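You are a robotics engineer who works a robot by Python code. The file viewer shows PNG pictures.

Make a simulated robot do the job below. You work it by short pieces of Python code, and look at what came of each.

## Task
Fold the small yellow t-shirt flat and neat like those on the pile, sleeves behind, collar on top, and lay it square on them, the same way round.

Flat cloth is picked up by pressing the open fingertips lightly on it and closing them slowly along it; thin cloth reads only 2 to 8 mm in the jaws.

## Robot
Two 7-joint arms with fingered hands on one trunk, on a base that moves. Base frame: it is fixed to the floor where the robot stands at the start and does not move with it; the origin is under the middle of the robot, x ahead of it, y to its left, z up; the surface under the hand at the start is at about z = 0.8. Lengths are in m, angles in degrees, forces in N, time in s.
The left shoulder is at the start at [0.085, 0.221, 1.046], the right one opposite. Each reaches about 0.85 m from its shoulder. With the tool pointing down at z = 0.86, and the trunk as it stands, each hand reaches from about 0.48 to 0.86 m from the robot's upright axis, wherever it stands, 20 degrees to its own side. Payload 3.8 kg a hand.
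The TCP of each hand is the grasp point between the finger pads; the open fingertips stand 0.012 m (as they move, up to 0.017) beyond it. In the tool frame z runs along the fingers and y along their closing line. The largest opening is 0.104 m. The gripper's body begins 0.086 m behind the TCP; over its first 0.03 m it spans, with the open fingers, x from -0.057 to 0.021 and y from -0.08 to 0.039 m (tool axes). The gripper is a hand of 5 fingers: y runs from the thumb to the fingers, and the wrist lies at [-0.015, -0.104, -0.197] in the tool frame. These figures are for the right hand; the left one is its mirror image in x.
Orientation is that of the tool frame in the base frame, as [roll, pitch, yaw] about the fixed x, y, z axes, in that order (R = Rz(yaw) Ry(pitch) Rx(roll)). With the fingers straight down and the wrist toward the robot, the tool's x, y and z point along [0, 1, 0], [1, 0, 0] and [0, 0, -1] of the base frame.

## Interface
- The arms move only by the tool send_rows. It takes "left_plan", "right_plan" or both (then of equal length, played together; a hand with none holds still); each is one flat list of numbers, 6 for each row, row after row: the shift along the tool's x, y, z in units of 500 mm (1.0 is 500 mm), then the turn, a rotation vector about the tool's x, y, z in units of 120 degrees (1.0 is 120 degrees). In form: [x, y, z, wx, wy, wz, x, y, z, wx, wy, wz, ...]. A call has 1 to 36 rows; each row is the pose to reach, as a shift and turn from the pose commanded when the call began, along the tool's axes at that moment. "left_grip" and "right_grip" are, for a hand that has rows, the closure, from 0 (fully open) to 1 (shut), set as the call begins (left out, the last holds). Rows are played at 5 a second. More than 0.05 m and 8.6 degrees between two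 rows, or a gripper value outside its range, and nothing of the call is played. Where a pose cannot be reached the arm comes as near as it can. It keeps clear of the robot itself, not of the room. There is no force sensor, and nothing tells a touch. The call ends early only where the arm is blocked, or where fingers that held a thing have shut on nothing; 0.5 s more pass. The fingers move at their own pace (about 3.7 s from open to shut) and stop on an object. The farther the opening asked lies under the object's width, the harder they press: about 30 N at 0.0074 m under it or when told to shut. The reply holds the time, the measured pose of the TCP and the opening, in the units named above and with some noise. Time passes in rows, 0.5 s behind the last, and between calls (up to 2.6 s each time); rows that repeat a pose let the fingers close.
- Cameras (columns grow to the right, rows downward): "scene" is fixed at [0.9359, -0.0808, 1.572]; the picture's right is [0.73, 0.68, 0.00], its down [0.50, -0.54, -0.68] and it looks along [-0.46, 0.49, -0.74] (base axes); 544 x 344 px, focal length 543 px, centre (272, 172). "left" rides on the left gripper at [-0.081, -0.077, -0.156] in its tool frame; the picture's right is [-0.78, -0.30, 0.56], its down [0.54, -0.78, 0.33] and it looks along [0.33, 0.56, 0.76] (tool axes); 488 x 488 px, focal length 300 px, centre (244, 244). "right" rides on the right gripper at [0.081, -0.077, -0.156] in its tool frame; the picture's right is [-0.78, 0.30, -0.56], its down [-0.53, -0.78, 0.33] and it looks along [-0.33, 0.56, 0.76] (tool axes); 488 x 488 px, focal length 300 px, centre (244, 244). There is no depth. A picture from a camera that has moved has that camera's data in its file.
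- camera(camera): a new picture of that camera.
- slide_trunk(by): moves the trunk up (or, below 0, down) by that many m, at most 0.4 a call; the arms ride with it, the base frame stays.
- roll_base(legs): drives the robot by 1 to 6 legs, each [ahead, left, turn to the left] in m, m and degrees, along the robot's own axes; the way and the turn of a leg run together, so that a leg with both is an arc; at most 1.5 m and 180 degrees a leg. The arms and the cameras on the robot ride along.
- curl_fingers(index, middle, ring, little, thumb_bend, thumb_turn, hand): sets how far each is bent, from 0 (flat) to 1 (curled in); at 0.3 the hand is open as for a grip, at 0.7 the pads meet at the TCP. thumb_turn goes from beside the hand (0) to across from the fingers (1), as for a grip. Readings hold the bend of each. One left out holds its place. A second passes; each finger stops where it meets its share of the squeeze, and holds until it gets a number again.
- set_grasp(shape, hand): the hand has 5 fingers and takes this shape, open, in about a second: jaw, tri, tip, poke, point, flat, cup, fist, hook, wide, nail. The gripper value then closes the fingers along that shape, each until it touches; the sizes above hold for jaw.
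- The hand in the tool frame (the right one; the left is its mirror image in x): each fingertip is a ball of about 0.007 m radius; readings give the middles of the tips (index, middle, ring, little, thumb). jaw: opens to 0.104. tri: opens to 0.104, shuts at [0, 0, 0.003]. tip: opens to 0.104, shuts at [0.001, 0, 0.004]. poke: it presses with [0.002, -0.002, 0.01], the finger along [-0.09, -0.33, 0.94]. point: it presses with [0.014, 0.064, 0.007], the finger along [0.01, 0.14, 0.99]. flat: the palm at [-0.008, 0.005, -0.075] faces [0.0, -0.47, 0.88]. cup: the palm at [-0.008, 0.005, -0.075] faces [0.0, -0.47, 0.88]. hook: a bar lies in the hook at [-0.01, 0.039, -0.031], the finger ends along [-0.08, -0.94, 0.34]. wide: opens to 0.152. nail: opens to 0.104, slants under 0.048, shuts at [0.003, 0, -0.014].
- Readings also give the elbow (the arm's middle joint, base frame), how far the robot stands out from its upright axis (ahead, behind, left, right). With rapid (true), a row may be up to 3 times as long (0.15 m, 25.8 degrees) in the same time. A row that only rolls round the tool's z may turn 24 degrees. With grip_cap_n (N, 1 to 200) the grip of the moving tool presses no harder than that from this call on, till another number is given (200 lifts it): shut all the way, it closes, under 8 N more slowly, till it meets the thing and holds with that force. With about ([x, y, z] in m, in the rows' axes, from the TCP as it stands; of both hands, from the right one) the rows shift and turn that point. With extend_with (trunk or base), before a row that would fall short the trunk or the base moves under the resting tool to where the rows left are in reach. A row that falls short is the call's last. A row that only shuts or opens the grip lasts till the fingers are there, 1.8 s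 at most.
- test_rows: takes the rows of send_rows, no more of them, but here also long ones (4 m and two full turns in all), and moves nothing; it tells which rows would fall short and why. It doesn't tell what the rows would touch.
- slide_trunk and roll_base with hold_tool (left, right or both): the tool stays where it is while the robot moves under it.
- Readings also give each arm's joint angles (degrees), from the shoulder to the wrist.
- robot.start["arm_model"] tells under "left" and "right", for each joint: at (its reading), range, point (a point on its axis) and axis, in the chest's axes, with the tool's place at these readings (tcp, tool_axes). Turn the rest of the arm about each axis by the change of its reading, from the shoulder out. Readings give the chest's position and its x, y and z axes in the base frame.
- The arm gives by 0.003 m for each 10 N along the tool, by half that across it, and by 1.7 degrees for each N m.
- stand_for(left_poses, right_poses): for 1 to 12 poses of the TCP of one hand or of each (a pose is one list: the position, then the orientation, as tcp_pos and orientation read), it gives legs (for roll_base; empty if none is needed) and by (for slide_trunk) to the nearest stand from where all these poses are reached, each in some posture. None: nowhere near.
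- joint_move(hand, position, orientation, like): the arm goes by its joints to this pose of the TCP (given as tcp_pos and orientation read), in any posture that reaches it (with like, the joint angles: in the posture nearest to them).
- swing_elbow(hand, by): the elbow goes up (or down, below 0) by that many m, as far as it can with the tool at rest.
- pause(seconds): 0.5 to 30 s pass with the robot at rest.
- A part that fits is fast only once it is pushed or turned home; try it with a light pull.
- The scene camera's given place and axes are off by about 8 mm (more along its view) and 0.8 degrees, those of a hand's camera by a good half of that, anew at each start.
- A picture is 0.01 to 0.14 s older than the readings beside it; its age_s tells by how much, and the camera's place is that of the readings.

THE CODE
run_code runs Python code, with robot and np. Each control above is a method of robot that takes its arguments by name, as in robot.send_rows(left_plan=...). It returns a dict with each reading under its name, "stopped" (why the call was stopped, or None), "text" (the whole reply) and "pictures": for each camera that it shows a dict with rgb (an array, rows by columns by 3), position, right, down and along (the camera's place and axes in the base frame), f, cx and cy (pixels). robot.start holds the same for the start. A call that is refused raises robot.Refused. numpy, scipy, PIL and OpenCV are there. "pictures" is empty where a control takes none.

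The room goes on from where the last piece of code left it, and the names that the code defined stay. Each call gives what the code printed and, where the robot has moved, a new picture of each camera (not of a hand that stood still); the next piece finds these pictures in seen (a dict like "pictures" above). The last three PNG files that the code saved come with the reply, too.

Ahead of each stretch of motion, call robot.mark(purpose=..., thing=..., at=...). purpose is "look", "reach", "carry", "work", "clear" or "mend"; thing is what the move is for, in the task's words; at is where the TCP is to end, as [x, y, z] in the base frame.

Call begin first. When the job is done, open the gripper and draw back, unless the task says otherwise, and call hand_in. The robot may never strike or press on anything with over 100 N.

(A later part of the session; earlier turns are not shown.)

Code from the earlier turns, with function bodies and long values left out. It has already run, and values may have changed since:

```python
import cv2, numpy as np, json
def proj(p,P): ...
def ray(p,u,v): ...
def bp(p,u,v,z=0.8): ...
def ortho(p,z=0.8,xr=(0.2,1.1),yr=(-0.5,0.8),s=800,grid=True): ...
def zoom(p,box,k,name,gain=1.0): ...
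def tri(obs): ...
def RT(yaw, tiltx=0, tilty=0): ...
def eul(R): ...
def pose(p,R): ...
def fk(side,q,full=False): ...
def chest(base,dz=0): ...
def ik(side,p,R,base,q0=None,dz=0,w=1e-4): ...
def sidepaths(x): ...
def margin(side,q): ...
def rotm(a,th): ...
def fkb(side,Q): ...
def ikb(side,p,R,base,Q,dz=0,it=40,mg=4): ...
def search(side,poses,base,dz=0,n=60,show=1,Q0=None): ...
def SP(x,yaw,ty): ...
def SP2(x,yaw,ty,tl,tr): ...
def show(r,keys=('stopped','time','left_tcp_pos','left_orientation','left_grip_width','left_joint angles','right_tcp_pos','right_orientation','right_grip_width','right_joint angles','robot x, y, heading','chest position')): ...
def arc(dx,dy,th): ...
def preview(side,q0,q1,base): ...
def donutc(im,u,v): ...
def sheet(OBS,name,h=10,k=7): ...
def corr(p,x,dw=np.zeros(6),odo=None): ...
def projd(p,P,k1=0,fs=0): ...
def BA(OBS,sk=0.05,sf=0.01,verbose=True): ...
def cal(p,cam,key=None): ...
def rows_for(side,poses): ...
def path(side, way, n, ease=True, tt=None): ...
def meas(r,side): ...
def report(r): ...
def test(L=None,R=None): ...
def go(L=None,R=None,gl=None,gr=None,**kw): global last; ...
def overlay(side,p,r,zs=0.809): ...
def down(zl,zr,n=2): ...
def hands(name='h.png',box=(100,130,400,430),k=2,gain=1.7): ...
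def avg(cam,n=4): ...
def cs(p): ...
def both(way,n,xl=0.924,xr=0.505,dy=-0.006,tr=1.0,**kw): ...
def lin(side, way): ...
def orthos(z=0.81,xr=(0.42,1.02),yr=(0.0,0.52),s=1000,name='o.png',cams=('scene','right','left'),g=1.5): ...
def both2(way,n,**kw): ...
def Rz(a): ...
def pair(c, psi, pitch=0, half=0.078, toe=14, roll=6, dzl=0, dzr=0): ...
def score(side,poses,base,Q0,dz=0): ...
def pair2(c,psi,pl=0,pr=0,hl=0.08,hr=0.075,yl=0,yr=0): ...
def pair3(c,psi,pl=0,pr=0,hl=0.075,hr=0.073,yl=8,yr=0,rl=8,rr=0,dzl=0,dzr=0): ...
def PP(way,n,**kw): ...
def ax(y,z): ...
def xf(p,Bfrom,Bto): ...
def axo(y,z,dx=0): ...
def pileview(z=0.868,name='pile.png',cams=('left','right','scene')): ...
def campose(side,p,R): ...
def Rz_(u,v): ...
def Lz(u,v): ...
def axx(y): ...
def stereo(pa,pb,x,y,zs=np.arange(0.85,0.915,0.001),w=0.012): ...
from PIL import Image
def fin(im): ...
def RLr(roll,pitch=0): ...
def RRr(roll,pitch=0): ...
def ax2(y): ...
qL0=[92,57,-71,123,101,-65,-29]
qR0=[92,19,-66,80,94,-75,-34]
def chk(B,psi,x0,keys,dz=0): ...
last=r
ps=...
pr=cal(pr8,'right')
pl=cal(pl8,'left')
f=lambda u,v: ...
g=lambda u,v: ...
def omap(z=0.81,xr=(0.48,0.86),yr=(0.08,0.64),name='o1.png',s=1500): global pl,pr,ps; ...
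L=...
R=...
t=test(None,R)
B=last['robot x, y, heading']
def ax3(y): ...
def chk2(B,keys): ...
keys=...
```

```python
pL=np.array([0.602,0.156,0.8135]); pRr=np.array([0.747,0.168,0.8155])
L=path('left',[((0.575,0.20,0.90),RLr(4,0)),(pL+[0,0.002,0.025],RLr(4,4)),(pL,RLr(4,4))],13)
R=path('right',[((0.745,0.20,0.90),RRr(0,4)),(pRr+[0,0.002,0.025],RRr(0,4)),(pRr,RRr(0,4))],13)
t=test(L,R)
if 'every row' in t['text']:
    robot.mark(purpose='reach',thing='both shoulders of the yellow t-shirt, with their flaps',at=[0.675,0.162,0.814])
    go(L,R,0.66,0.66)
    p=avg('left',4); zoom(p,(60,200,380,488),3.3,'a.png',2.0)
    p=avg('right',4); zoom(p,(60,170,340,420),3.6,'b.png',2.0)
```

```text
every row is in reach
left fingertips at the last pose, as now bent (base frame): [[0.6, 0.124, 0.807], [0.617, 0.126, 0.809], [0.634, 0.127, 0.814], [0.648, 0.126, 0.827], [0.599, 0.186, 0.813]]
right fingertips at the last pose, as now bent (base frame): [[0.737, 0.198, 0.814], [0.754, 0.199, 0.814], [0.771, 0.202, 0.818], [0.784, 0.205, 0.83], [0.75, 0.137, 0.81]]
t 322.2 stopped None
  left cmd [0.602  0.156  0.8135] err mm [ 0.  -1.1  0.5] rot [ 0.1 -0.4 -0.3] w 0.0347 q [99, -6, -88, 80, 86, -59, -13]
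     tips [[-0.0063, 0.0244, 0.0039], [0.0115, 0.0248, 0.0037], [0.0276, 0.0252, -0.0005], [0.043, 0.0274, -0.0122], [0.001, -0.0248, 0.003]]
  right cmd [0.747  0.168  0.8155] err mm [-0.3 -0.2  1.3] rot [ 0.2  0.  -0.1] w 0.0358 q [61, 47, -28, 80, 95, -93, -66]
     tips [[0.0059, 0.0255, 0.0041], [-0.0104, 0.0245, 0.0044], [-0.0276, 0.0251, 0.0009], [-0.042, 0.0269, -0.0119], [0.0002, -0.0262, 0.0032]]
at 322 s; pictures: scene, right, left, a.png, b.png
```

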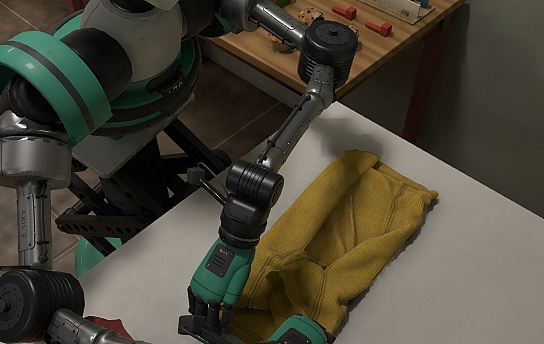

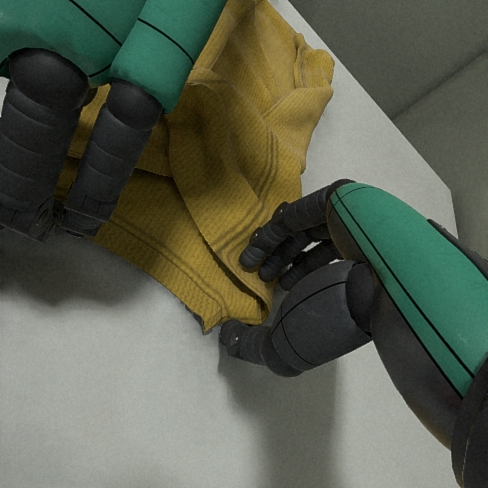

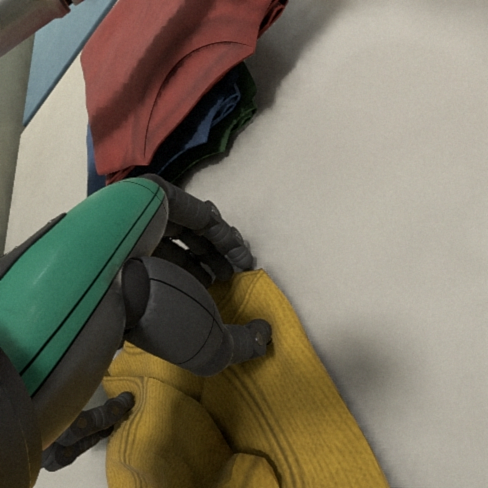

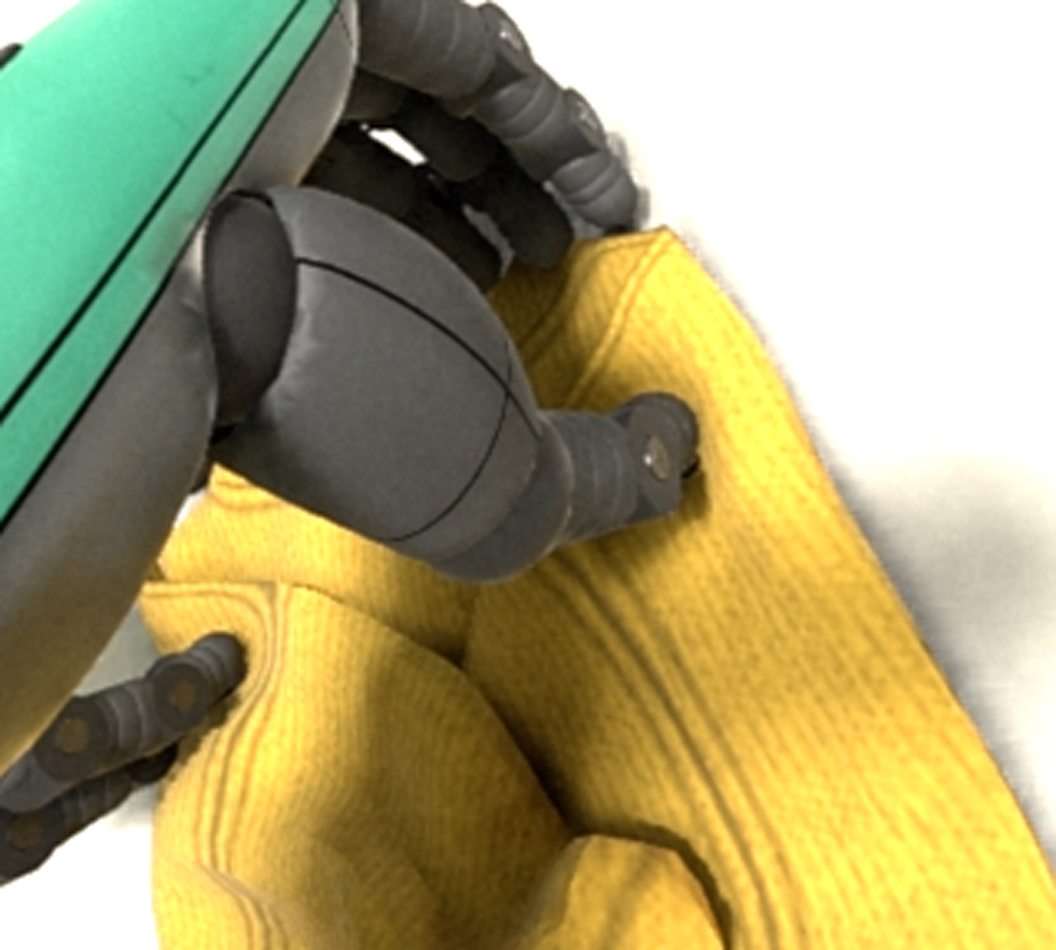

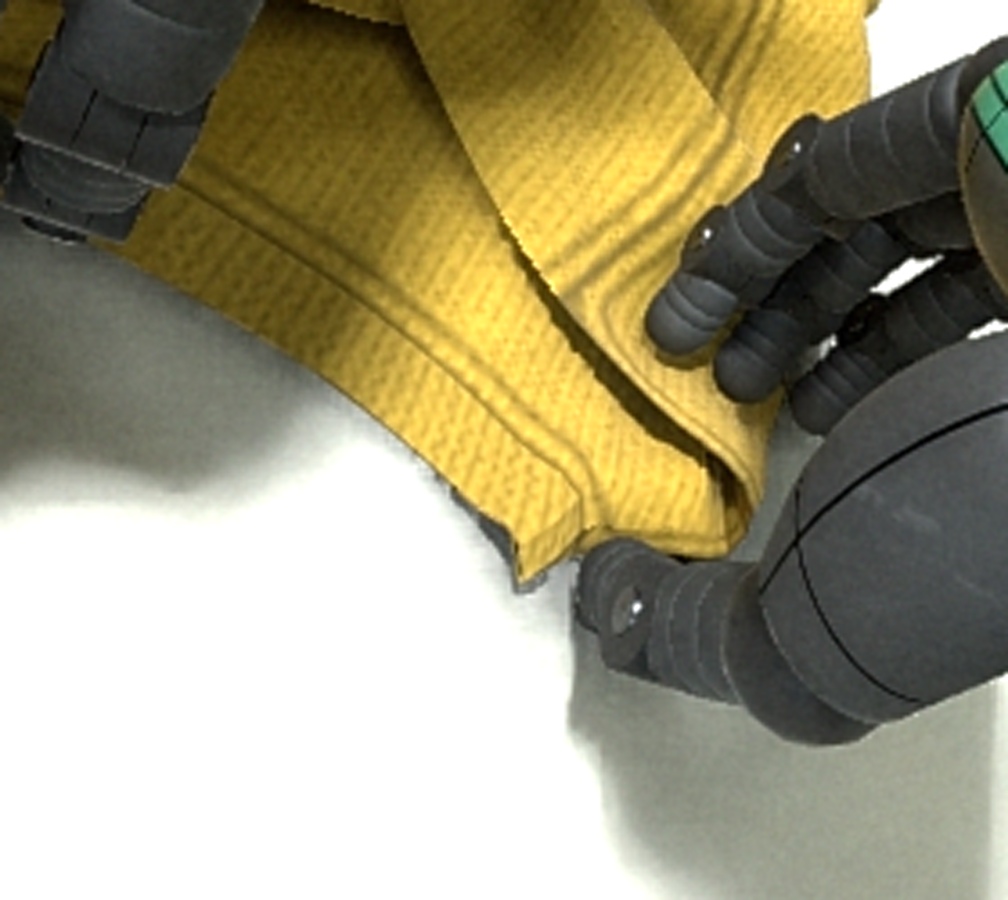

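```python
L=lin('left',[(2,pL+[0,0,-0.001],RLr(4,1)),(6,pL+[0,0,-0.001],RLr(4,1)),(1,pL+[0,0,0.002],RLr(4,1)),(4,(0.601,0.162,0.852),RLr(4,2))])
R=lin('right',[(2,pRr+[0,0,-0.0005],RRr(0,1)),(6,pRr+[0,0,-0.0005],RRr(0,1)),(1,pRr+[0,0,0.002],RRr(0,1)),(4,(0.746,0.174,0.853),RRr(0,2))])
t=test(L,R)
if 'every row' in t['text']:
    go(L,R,1.0,1.0)
    p=avg('left',4); zoom(p,(60,200,380,488),3.3,'a.png',2.0)
    p=avg('right',4); zoom(p,(20,140,340,420),3.3,'b.png',2.0)
```

```text
every row is in reach
left fingertips at the last pose, as now bent (base frame): [[0.598, 0.137, 0.847], [0.615, 0.138, 0.848], [0.632, 0.139, 0.853], [0.646, 0.139, 0.866], [0.598, 0.186, 0.85]]
right fingertips at the last pose, as now bent (base frame): [[0.737, 0.198, 0.85], [0.754, 0.2, 0.85], [0.77, 0.202, 0.854], [0.784, 0.206, 0.866], [0.749, 0.149, 0.849]]
t 325.3 stopped None
  left cmd [0.601 0.162 0.852] err mm [ 0.3 -0.8  0.8] rot [ 0.3 -0.1 -0.4] w 0.0 q [104, -3, -87, 82, 92, -58, -13]
     tips [[-0.0059, 0.0042, 0.0047], [0.0097, 0.0006, 0.0053], [0.0281, -0.0007, 0.0001], [0.0434, 0.0019, -0.0119], [0.0003, -0.0086, 0.0043]]
  right cmd [0.746 0.174 0.853] err mm [ 0.5 -0.2  0.5] rot [-0.3 -0.  -0.1] w 0.0 q [67, 47, -30, 81, 95, -96, -61]
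     tips [[0.0073, 0.0052, 0.0055], [-0.0118, 0.0047, 0.0043], [-0.0283, -0.0002, 0.0003], [-0.0434, 0.0009, -0.0117], [0.0013, -0.0086, 0.0039]]
at 326 s; pictures: scene, right, left, a.png, b.png
```

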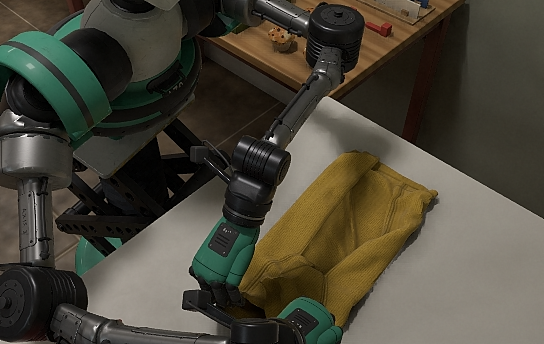

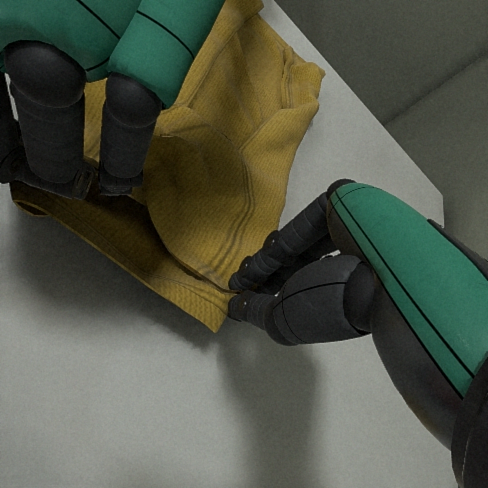

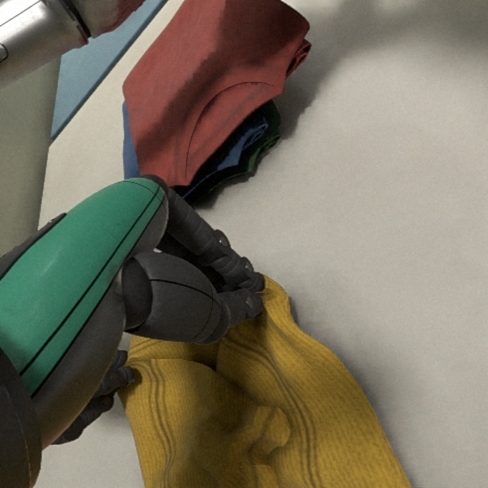

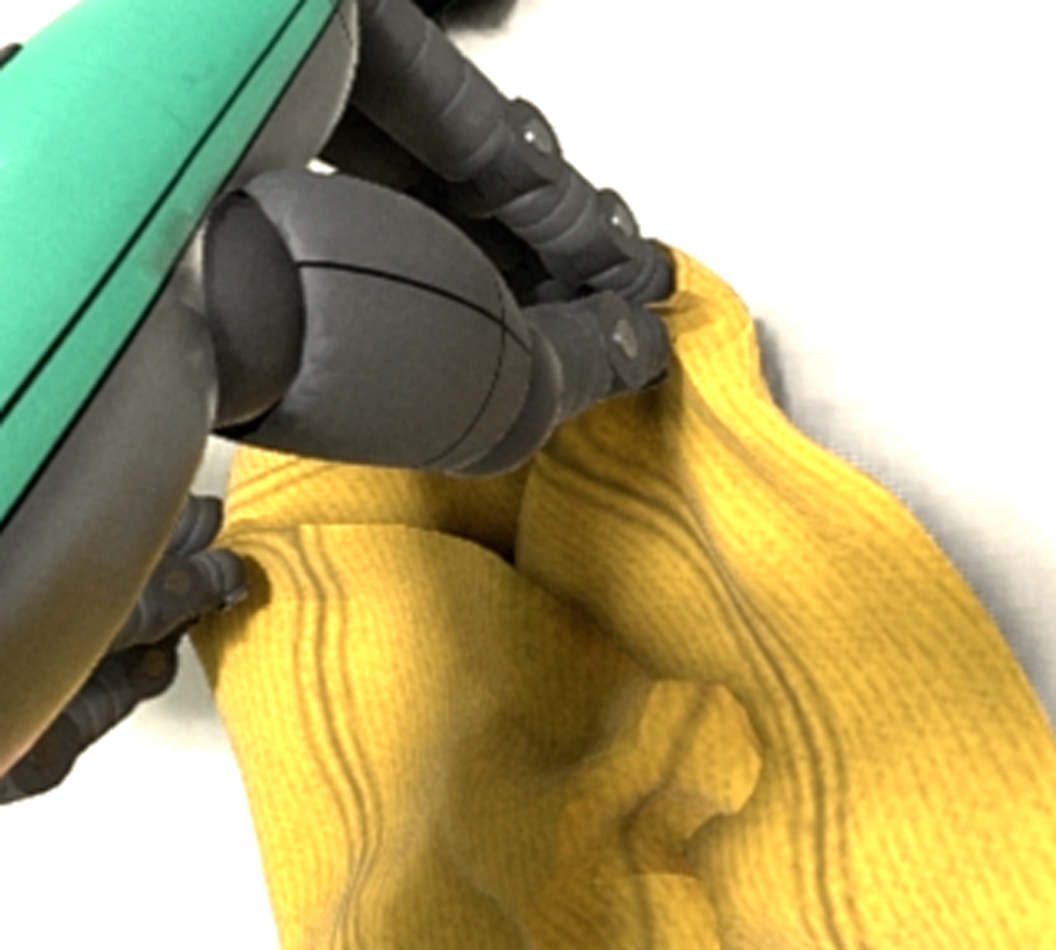

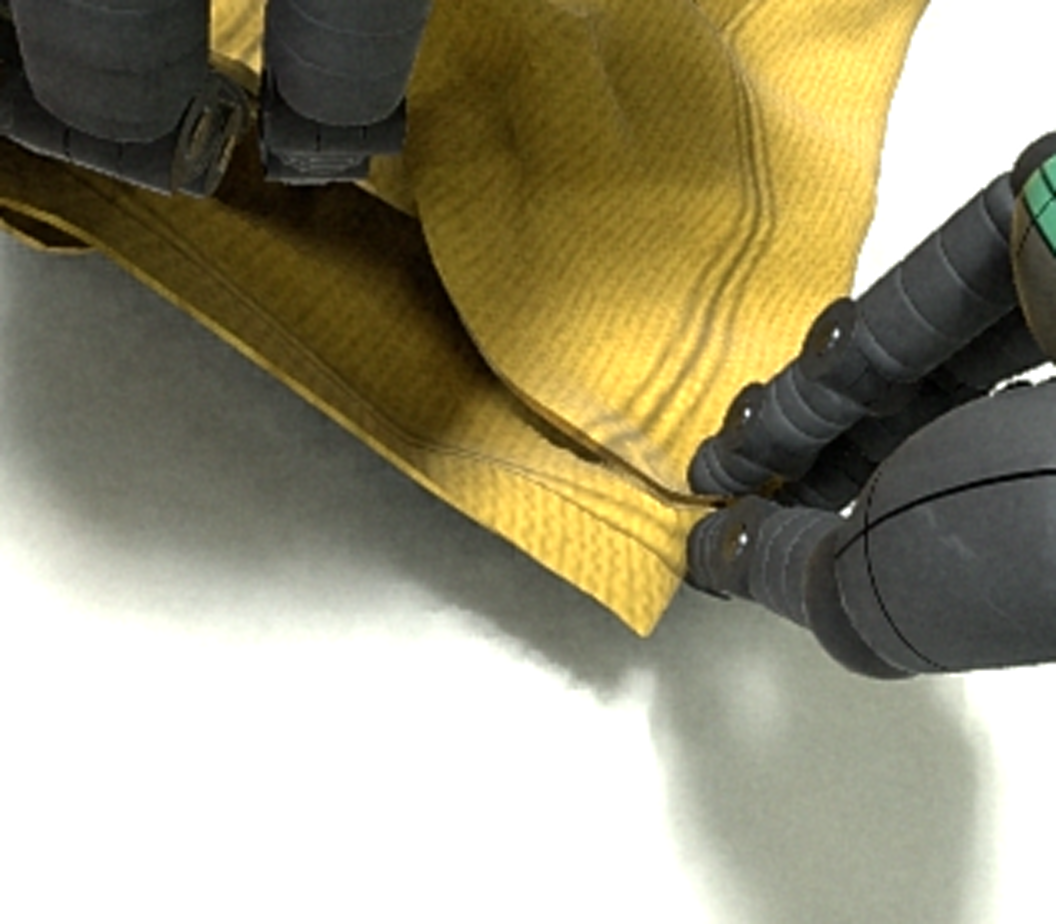

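```python
KF=dict(hl=0.094,hr=0.073,yl=0,rl=4); KF0=dict(hl=0.086,hr=0.073,yl=0,rl=4)
W=lambda y,z,a,b,k=KF:((ax3(y),y,z),96.6,a,b,k)
L,R=PP([W(0.215,0.925,0,2,KF0),W(0.29,0.98,-3,1),W(0.375,0.998,-8,0),W(0.46,0.975,-14,-4),W(0.515,0.935,-18,-7)],17)
t=test(L,R)
if 'every row' in t['text']:
    robot.mark(purpose='work',thing='fold the top half of the yellow t-shirt over its lower half',at=[0.622,0.583,0.838])
    go(L,R)
    zoom(avg('scene',3),(220,90,520,330),3.4,'c.png',1.7)
    p=avg('left',4); zoom(p,(60,140,440,488),2.8,'a.png',2.0)
```

```text
every row is in reach
left fingertips at the last pose, as now bent (base frame): [[0.533, 0.497, 0.932], [0.548, 0.503, 0.932], [0.566, 0.507, 0.937], [0.58, 0.511, 0.95], [0.538, 0.51, 0.929]]
right fingertips at the last pose, as now bent (base frame): [[0.696, 0.527, 0.929], [0.715, 0.53, 0.93], [0.731, 0.527, 0.935], [0.746, 0.531, 0.946], [0.703, 0.514, 0.932]]
t 329.6 stopped None
  left cmd [0.5368 0.5042 0.935 ] err mm [ 1.5 -0.7  0.2] rot [ 0.4 -0.  -0.1] w 0.0 q [83, 67, -56, 118, 126, -65, -52]
     tips [[-0.0059, 0.0042, 0.0047], [0.0097, 0.0006, 0.0053], [0.0281, -0.0007, 0.0001], [0.0434, 0.0019, -0.0119], [0.0003, -0.0086, 0.0043]]
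  right cmd [0.7027 0.5234 0.935 ] err mm [ 0.5  0.5 -0.5] rot [ 0.1  0.1 -0.1] w 0.0 q [98, 0, -55, 55, 80, -89, -34]
     tips [[0.0073, 0.0052, 0.0055], [-0.0118, 0.0047, 0.0043], [-0.0283, -0.0002, 0.0003], [-0.0434, 0.0009, -0.0117], [0.0013, -0.0086, 0.0039]]
at 330 s; pictures: scene, right, left, c.png, a.png
```

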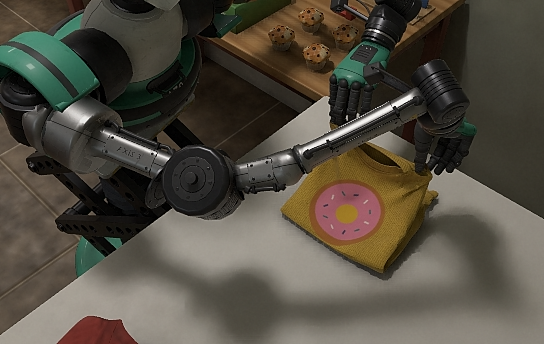

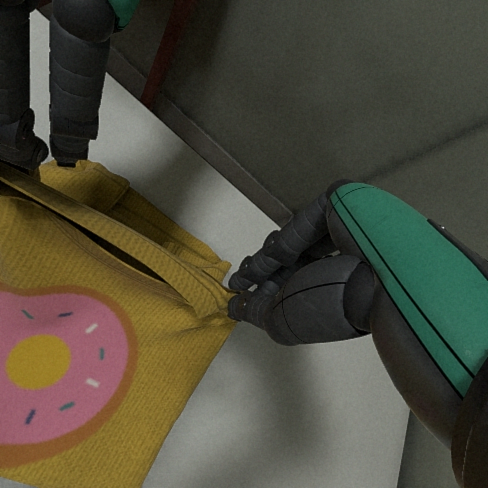

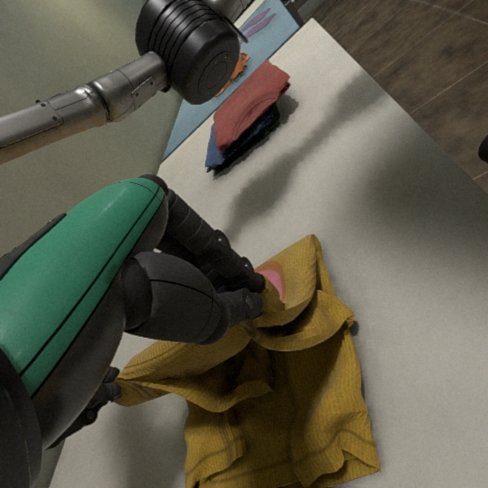

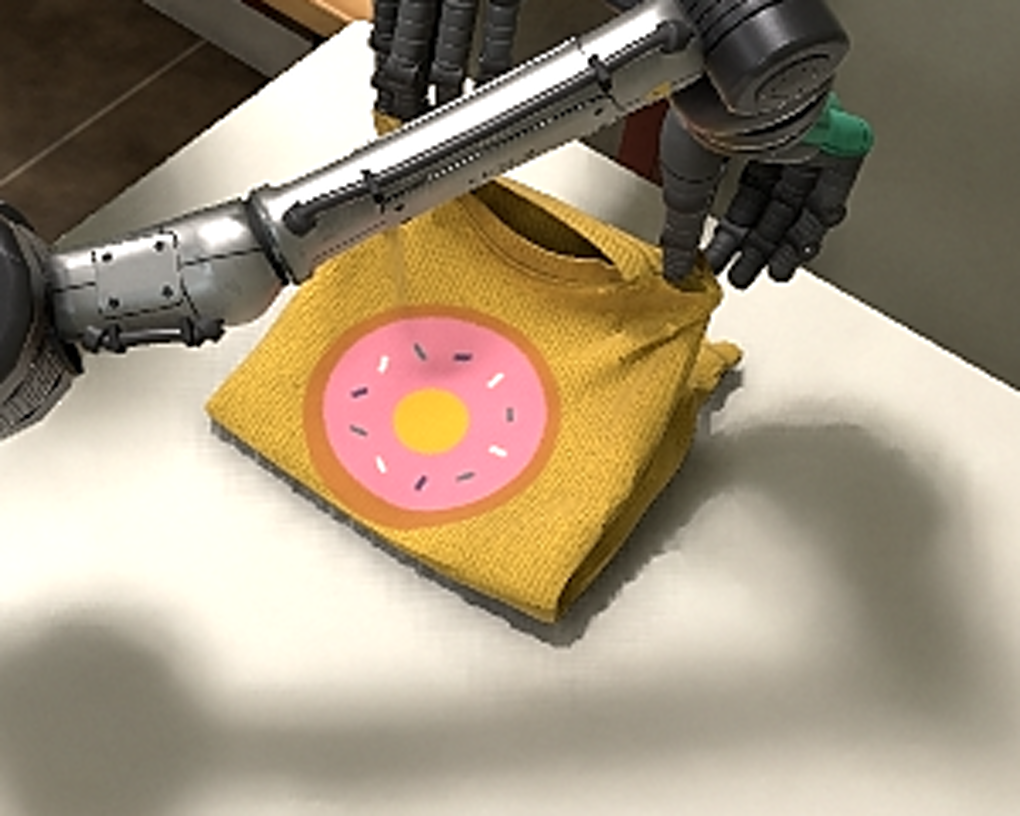

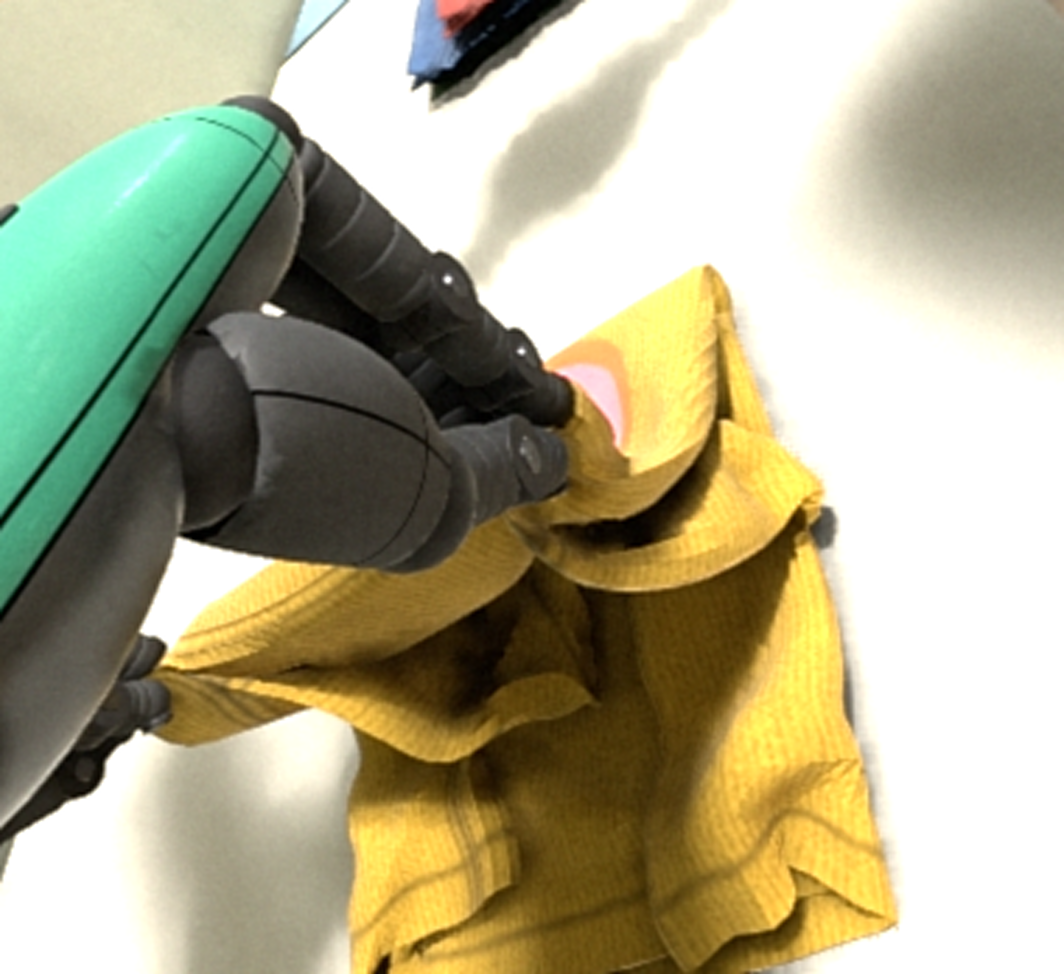

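```python
pl8=avg('left',10); pl=cal(pl8,'left'); ps=cs(avg('scene',6)); pr=cal(avg('right',6),'right')
f=lambda u,v:(60+u/2.8,140+v/2.8)
for nm,uv in [('cuff a',(820,495)),('cuff b',(722,420)),('top edge mid',(620,590)),('root',(520,530)),('far cuff',(597,700)),('far edge low',(450,760)),('fold corner',(708,266)),('hem near',(895,925)),('near edge',(845,680))]:
    print(nm,[np.round(bp(pl,*f(*uv),z),3) for z in (0.815,0.84,0.87,0.90)])
g=lambda u,v:(220+u/3.4,90+v/3.4)
print('fold near',tri([(pl,*f(708,266)),(ps,*g(207,408))]))
print('fold far',np.round(bp(ps,*g(556,620),0.815),3),'hem far',np.round(bp(ps,*g(742,352),0.812),3))
zoom(pl8,(200,220,380,440),5,'a.png',2.4)
```

```text
cuff a [array([0.518, 0.471, 0.815]), array([0.509, 0.485, 0.84 ]), array([0.498, 0.503, 0.87 ]), array([0.488, 0.521, 0.9  ])]
cuff b [array([0.545, 0.429, 0.815]), array([0.533, 0.448, 0.84 ]), array([0.519, 0.471, 0.87 ]), array([0.505, 0.494, 0.9  ])]
top edge mid [array([0.597, 0.477, 0.815]), array([0.58 , 0.491, 0.84 ]), array([0.559, 0.508, 0.87 ]), array([0.539, 0.525, 0.9  ])]
root [array([0.644, 0.436, 0.815]), array([0.622, 0.454, 0.84 ]), array([0.595, 0.476, 0.87 ]), array([0.569, 0.498, 0.9  ])]
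far cuff [array([0.611, 0.511, 0.815]), array([0.592, 0.521, 0.84 ]), array([0.57 , 0.534, 0.87 ]), array([0.548, 0.546, 0.9  ])]
far edge low [array([0.68 , 0.515, 0.815]), array([0.654, 0.525, 0.84 ]), array([0.623, 0.538, 0.87 ]), array([0.592, 0.55 , 0.9  ])]
fold corner [array([0.536, 0.353, 0.815]), array([0.525, 0.38 , 0.84 ]), array([0.512, 0.413, 0.87 ]), array([0.499, 0.445, 0.9  ])]
hem near [array([0.53 , 0.579, 0.815]), array([0.52 , 0.582, 0.84 ]), array([0.508, 0.586, 0.87 ]), array([0.496, 0.59 , 0.9  ])]
near edge [array([0.526, 0.525, 0.815]), array([0.516, 0.534, 0.84 ]), array([0.505, 0.545, 0.87 ]), array([0.493, 0.556, 0.9  ])]
fold near (array([0.5374, 0.3574, 0.817 ]), [array([-1.5,  2.3]), array([-1.7, -0.5])])
fold far [0.747 0.382 0.815] hem far [0.72  0.589 0.812]
at 330 s; pictures: a.png
```

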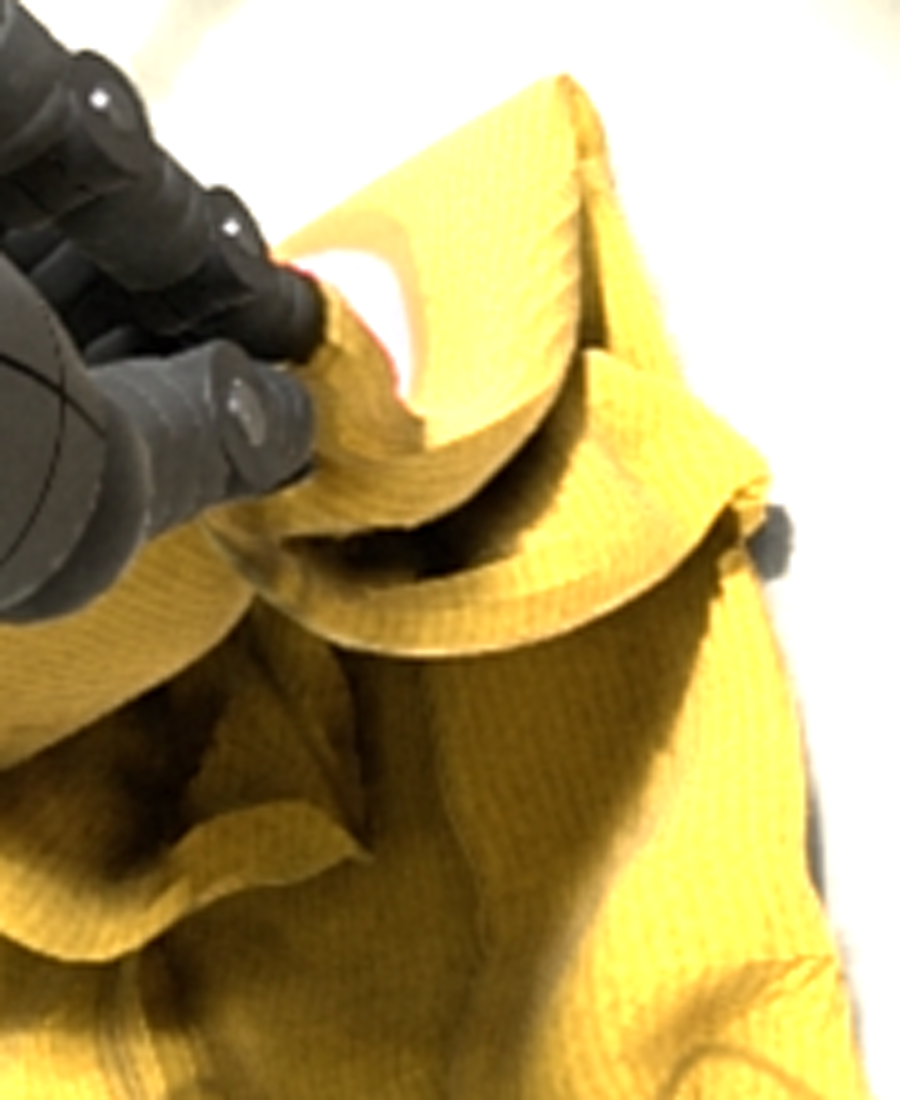

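```python
W2=lambda dx,y,z,a,b,dzl=0,dzr=0:((ax3(y)+dx,y,z),96.6,a,b,{**KF,'dzl':dzl,'dzr':dzr})
L,R=PP([W2(0.015,0.475,0.968,-20,-5,0.008,-0.004),W2(0.04,0.44,0.982,-22,-4,0.016,-0.012)],7)
t=test(L,R)
if 'every row' in t['text']:
    robot.mark(purpose='mend',thing='swing the near sleeve of the yellow t-shirt back under',at=[0.679,0.44,0.982])
    go(L,R)
    zoom(avg('scene',3),(220,90,520,330),3.4,'c.png',1.7)
    p=avg('left',6); zoom(p,(60,160,440,488),3,'a.png',2.3)
```

```text
every row is in reach
left fingertips at the last pose, as now bent (base frame): [[0.582, 0.422, 0.995], [0.597, 0.428, 0.995], [0.614, 0.432, 1.0], [0.628, 0.437, 1.013], [0.586, 0.434, 0.992]]
right fingertips at the last pose, as now bent (base frame): [[0.744, 0.453, 0.964], [0.763, 0.455, 0.965], [0.78, 0.452, 0.97], [0.794, 0.455, 0.982], [0.752, 0.439, 0.966]]
t 331.9 stopped None
  left cmd [0.5855 0.4292 0.998 ] err mm [ 2.1 -1.3 -0. ] rot [ 0.3  0.1 -0.3] w 0.0 q [93, 49, -58, 109, 122, -64, -40]
     tips [[-0.0062, 0.0043, 0.0044], [0.0097, 0.0006, 0.0053], [0.0281, -0.0007, 0.0001], [0.0434, 0.0019, -0.0119], [0.0003, -0.0086, 0.0043]]
  right cmd [0.7514 0.4484 0.97  ] err mm [ 0.6  0.  -1. ] rot [ 0.4  0.1 -0.1] w 0.0 q [100, 8, -49, 53, 84, -93, -42]
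     tips [[0.0073, 0.0052, 0.0055], [-0.0116, 0.0041, 0.0039], [-0.0283, -0.0002, 0.0003], [-0.0434, 0.0009, -0.0117], [0.0013, -0.0086, 0.0039]]
at 333 s; pictures: scene, right, left, c.png, a.png
```

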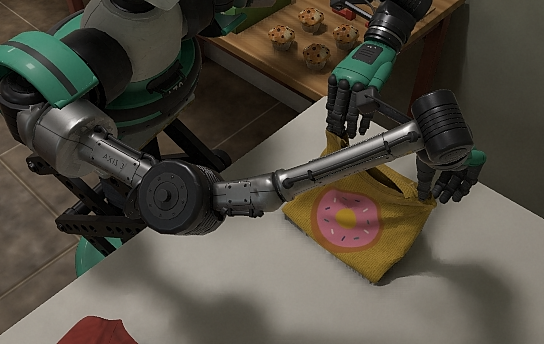

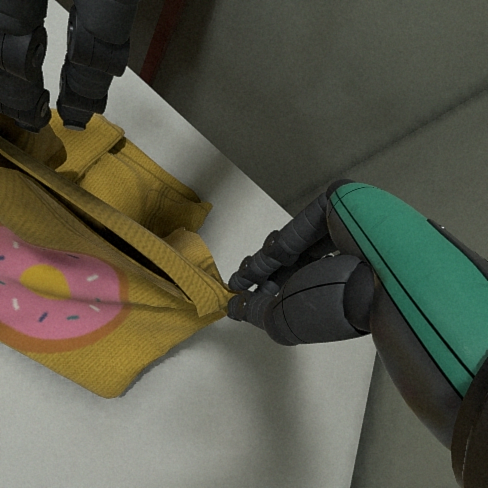

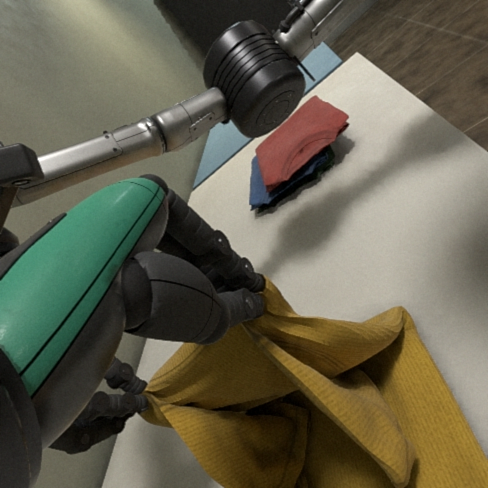

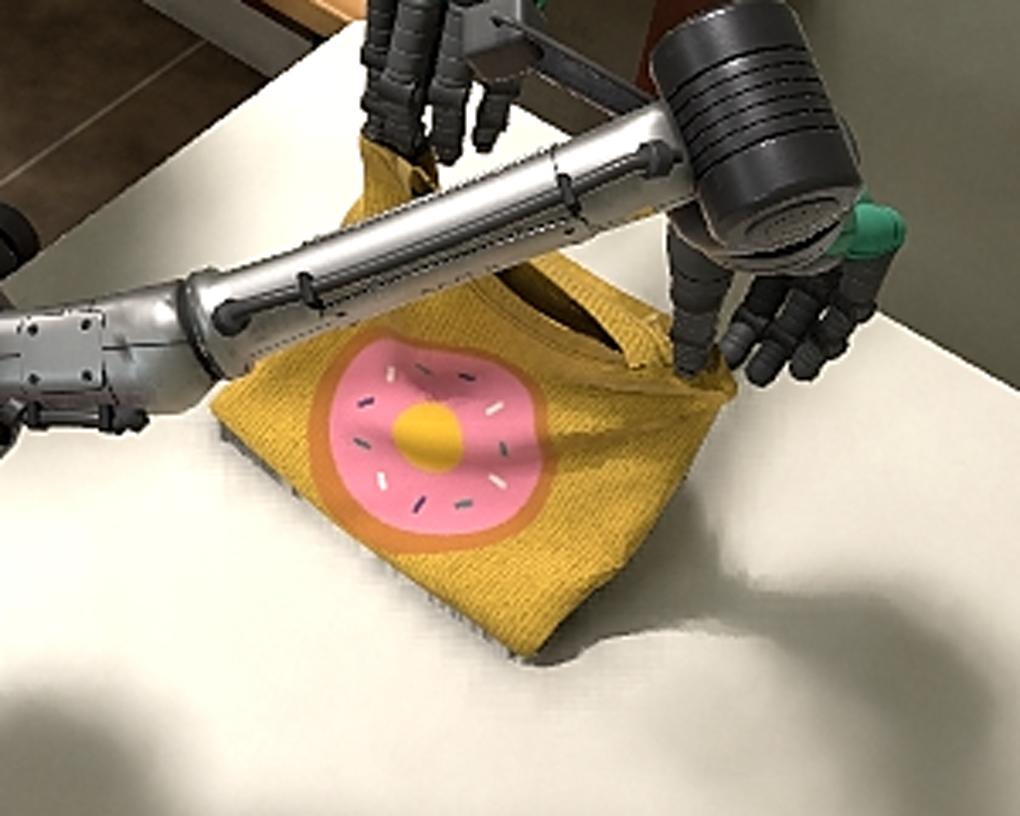

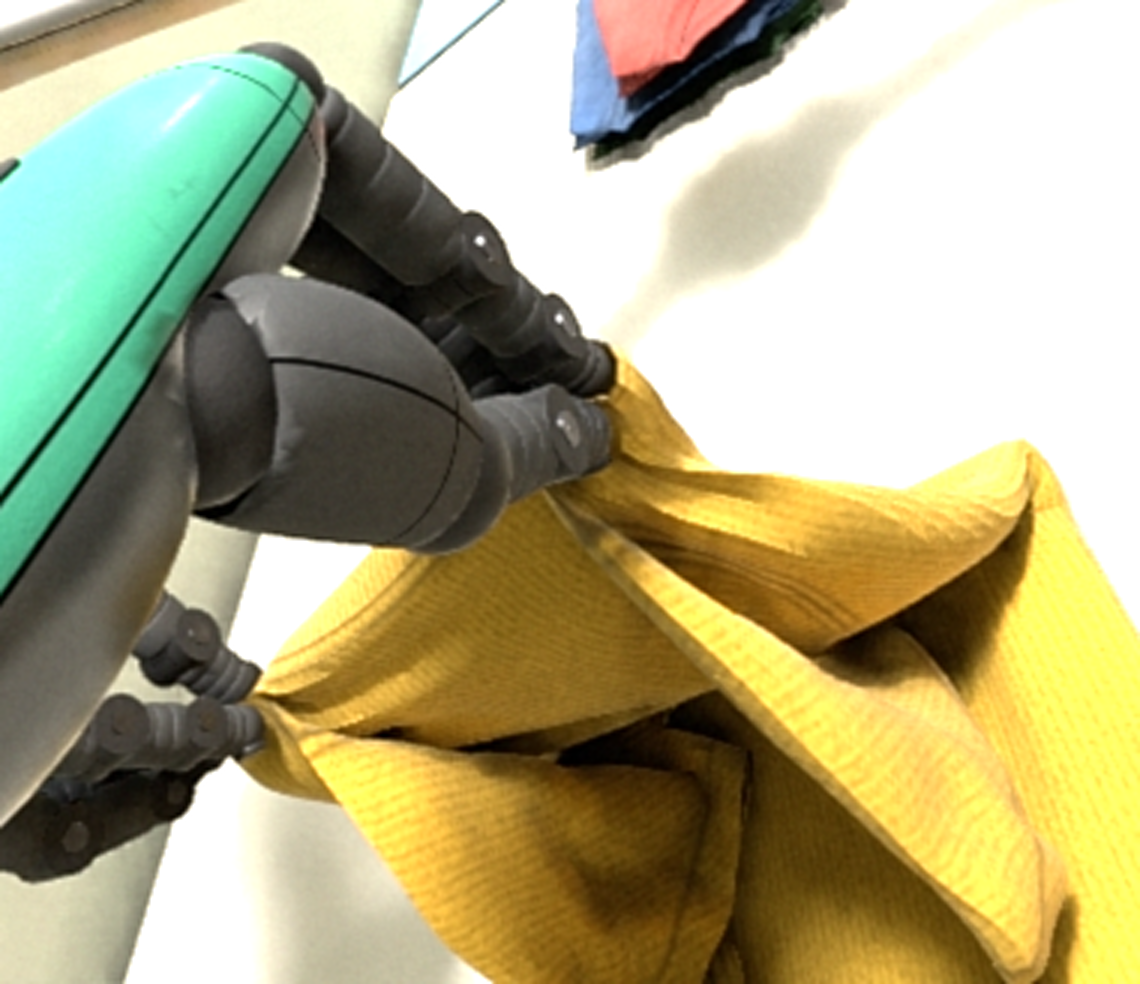

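```python
pl8=avg('left',8); pl=cal(pl8,'left'); pr8=avg('right',8); pr=cal(pr8,'right'); ps=cs(avg('scene',6))
f=lambda u,v:(60+u/3,160+v/3)
im=cv2.resize(np.clip(pr8['rgb'][60:320,0:260]*2.3,0,255).astype(np.uint8),None,fx=4,fy=4,interpolation=cv2.INTER_CUBIC)
for nm,uv,col in [('tip',(1035,978),(255,0,0)),('cuff low',(900,630),(0,0,255)),('far cuff',(748,752),(0,160,0)),('root',(580,530),(255,0,255))]:
    Ps=[bp(pl,*f(*uv),z) for z in np.arange(0.82,0.99,0.02)]
    print(nm,np.round(Ps,3)[[0,1,2,3,4,7]].tolist())
    for P in Ps:
        q=proj(pr,P)[0]; cv2.circle(im,(int(q[0]*4),int((q[1]-60)*4)),4,col,-1)
Image.fromarray(im).save('b.png')
g=lambda u,v:(220+u/3.4,90+v/3.4)
print('fold near',tri([(pl,*f(1022,442)),(ps,*g(211,405))]),'fold far',np.round(bp(ps,*g(527,657),0.815),3))
```

```text
tip [[0.585, 0.495, 0.82], [0.578, 0.499, 0.84], [0.571, 0.502, 0.86], [0.564, 0.506, 0.88], [0.556, 0.509, 0.9], [0.535, 0.519, 0.96]]
cuff low [[0.597, 0.404, 0.82], [0.589, 0.414, 0.84], [0.581, 0.424, 0.86], [0.573, 0.434, 0.88], [0.565, 0.443, 0.9], [0.541, 0.473, 0.96]]
far cuff [[0.659, 0.429, 0.82], [0.647, 0.437, 0.84], [0.635, 0.445, 0.86], [0.622, 0.453, 0.88], [0.61, 0.461, 0.9], [0.573, 0.485, 0.96]]
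root [[0.737, 0.315, 0.82], [0.72, 0.331, 0.84], [0.702, 0.347, 0.86], [0.684, 0.363, 0.88], [0.666, 0.379, 0.9], [0.613, 0.427, 0.96]]
fold near (array([0.5407, 0.3583, 0.8211]), [array([-1.3,  1.7]), array([-1.2, -0.3])]) fold far [0.749 0.356 0.815]
at 333 s; pictures: b.png
```

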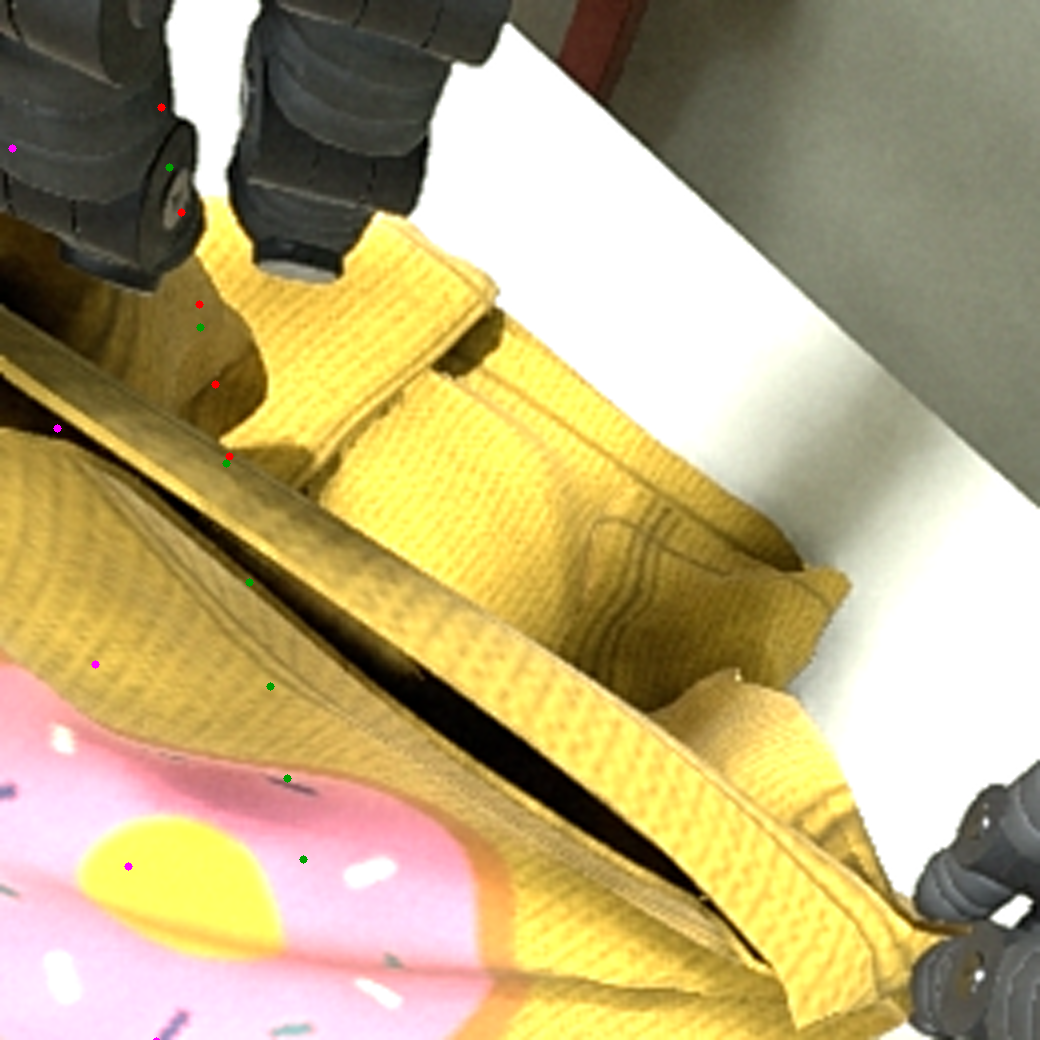

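```python
L,R=PP([W2(0.04,0.455,0.968,-22,-4,0.014,-0.012),W2(0.0,0.465,0.962,-22,-5,0.010,-0.008),W2(-0.045,0.475,0.955,-22,-5,0.006,-0.004)],11)
t=test(L,R)
if 'every row' in t['text']:
    go(L,R)
    zoom(avg('scene',3),(220,90,520,330),3.4,'c.png',1.7)
    p=avg('left',6); zoom(p,(60,160,440,488),3,'a.png',2.3)
```

```text
every row is in reach
left fingertips at the last pose, as now bent (base frame): [[0.493, 0.458, 0.959], [0.508, 0.463, 0.958], [0.525, 0.467, 0.963], [0.539, 0.472, 0.976], [0.497, 0.469, 0.955]]
right fingertips at the last pose, as now bent (base frame): [[0.655, 0.488, 0.945], [0.674, 0.489, 0.946], [0.691, 0.487, 0.951], [0.705, 0.491, 0.963], [0.663, 0.475, 0.948]]
t 335.7 stopped None
  left cmd [0.4964 0.4642 0.961 ] err mm [ 0.9 -0.3  0. ] rot [-0.  -0.1 -0.2] w 0.0 q [82, 71, -53, 129, 129, -58, -46]
     tips [[-0.0062, 0.0043, 0.0044], [0.0097, 0.0006, 0.0053], [0.0281, -0.0007, 0.0001], [0.0434, 0.0019, -0.0119], [0.0003, -0.0086, 0.0043]]
  right cmd [0.6623 0.4834 0.951 ] err mm [ 0.4 -0.1 -0.4] rot [ 0.1  0.  -0.1] w 0.0 q [93, 11, -53, 78, 83, -91, -24]
     tips [[0.0073, 0.0052, 0.0055], [-0.0116, 0.0041, 0.0039], [-0.0283, -0.0002, 0.0003], [-0.0434, 0.0009, -0.0117], [0.0013, -0.0086, 0.0039]]
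at 336 s; pictures: scene, right, left, c.png, a.png
```

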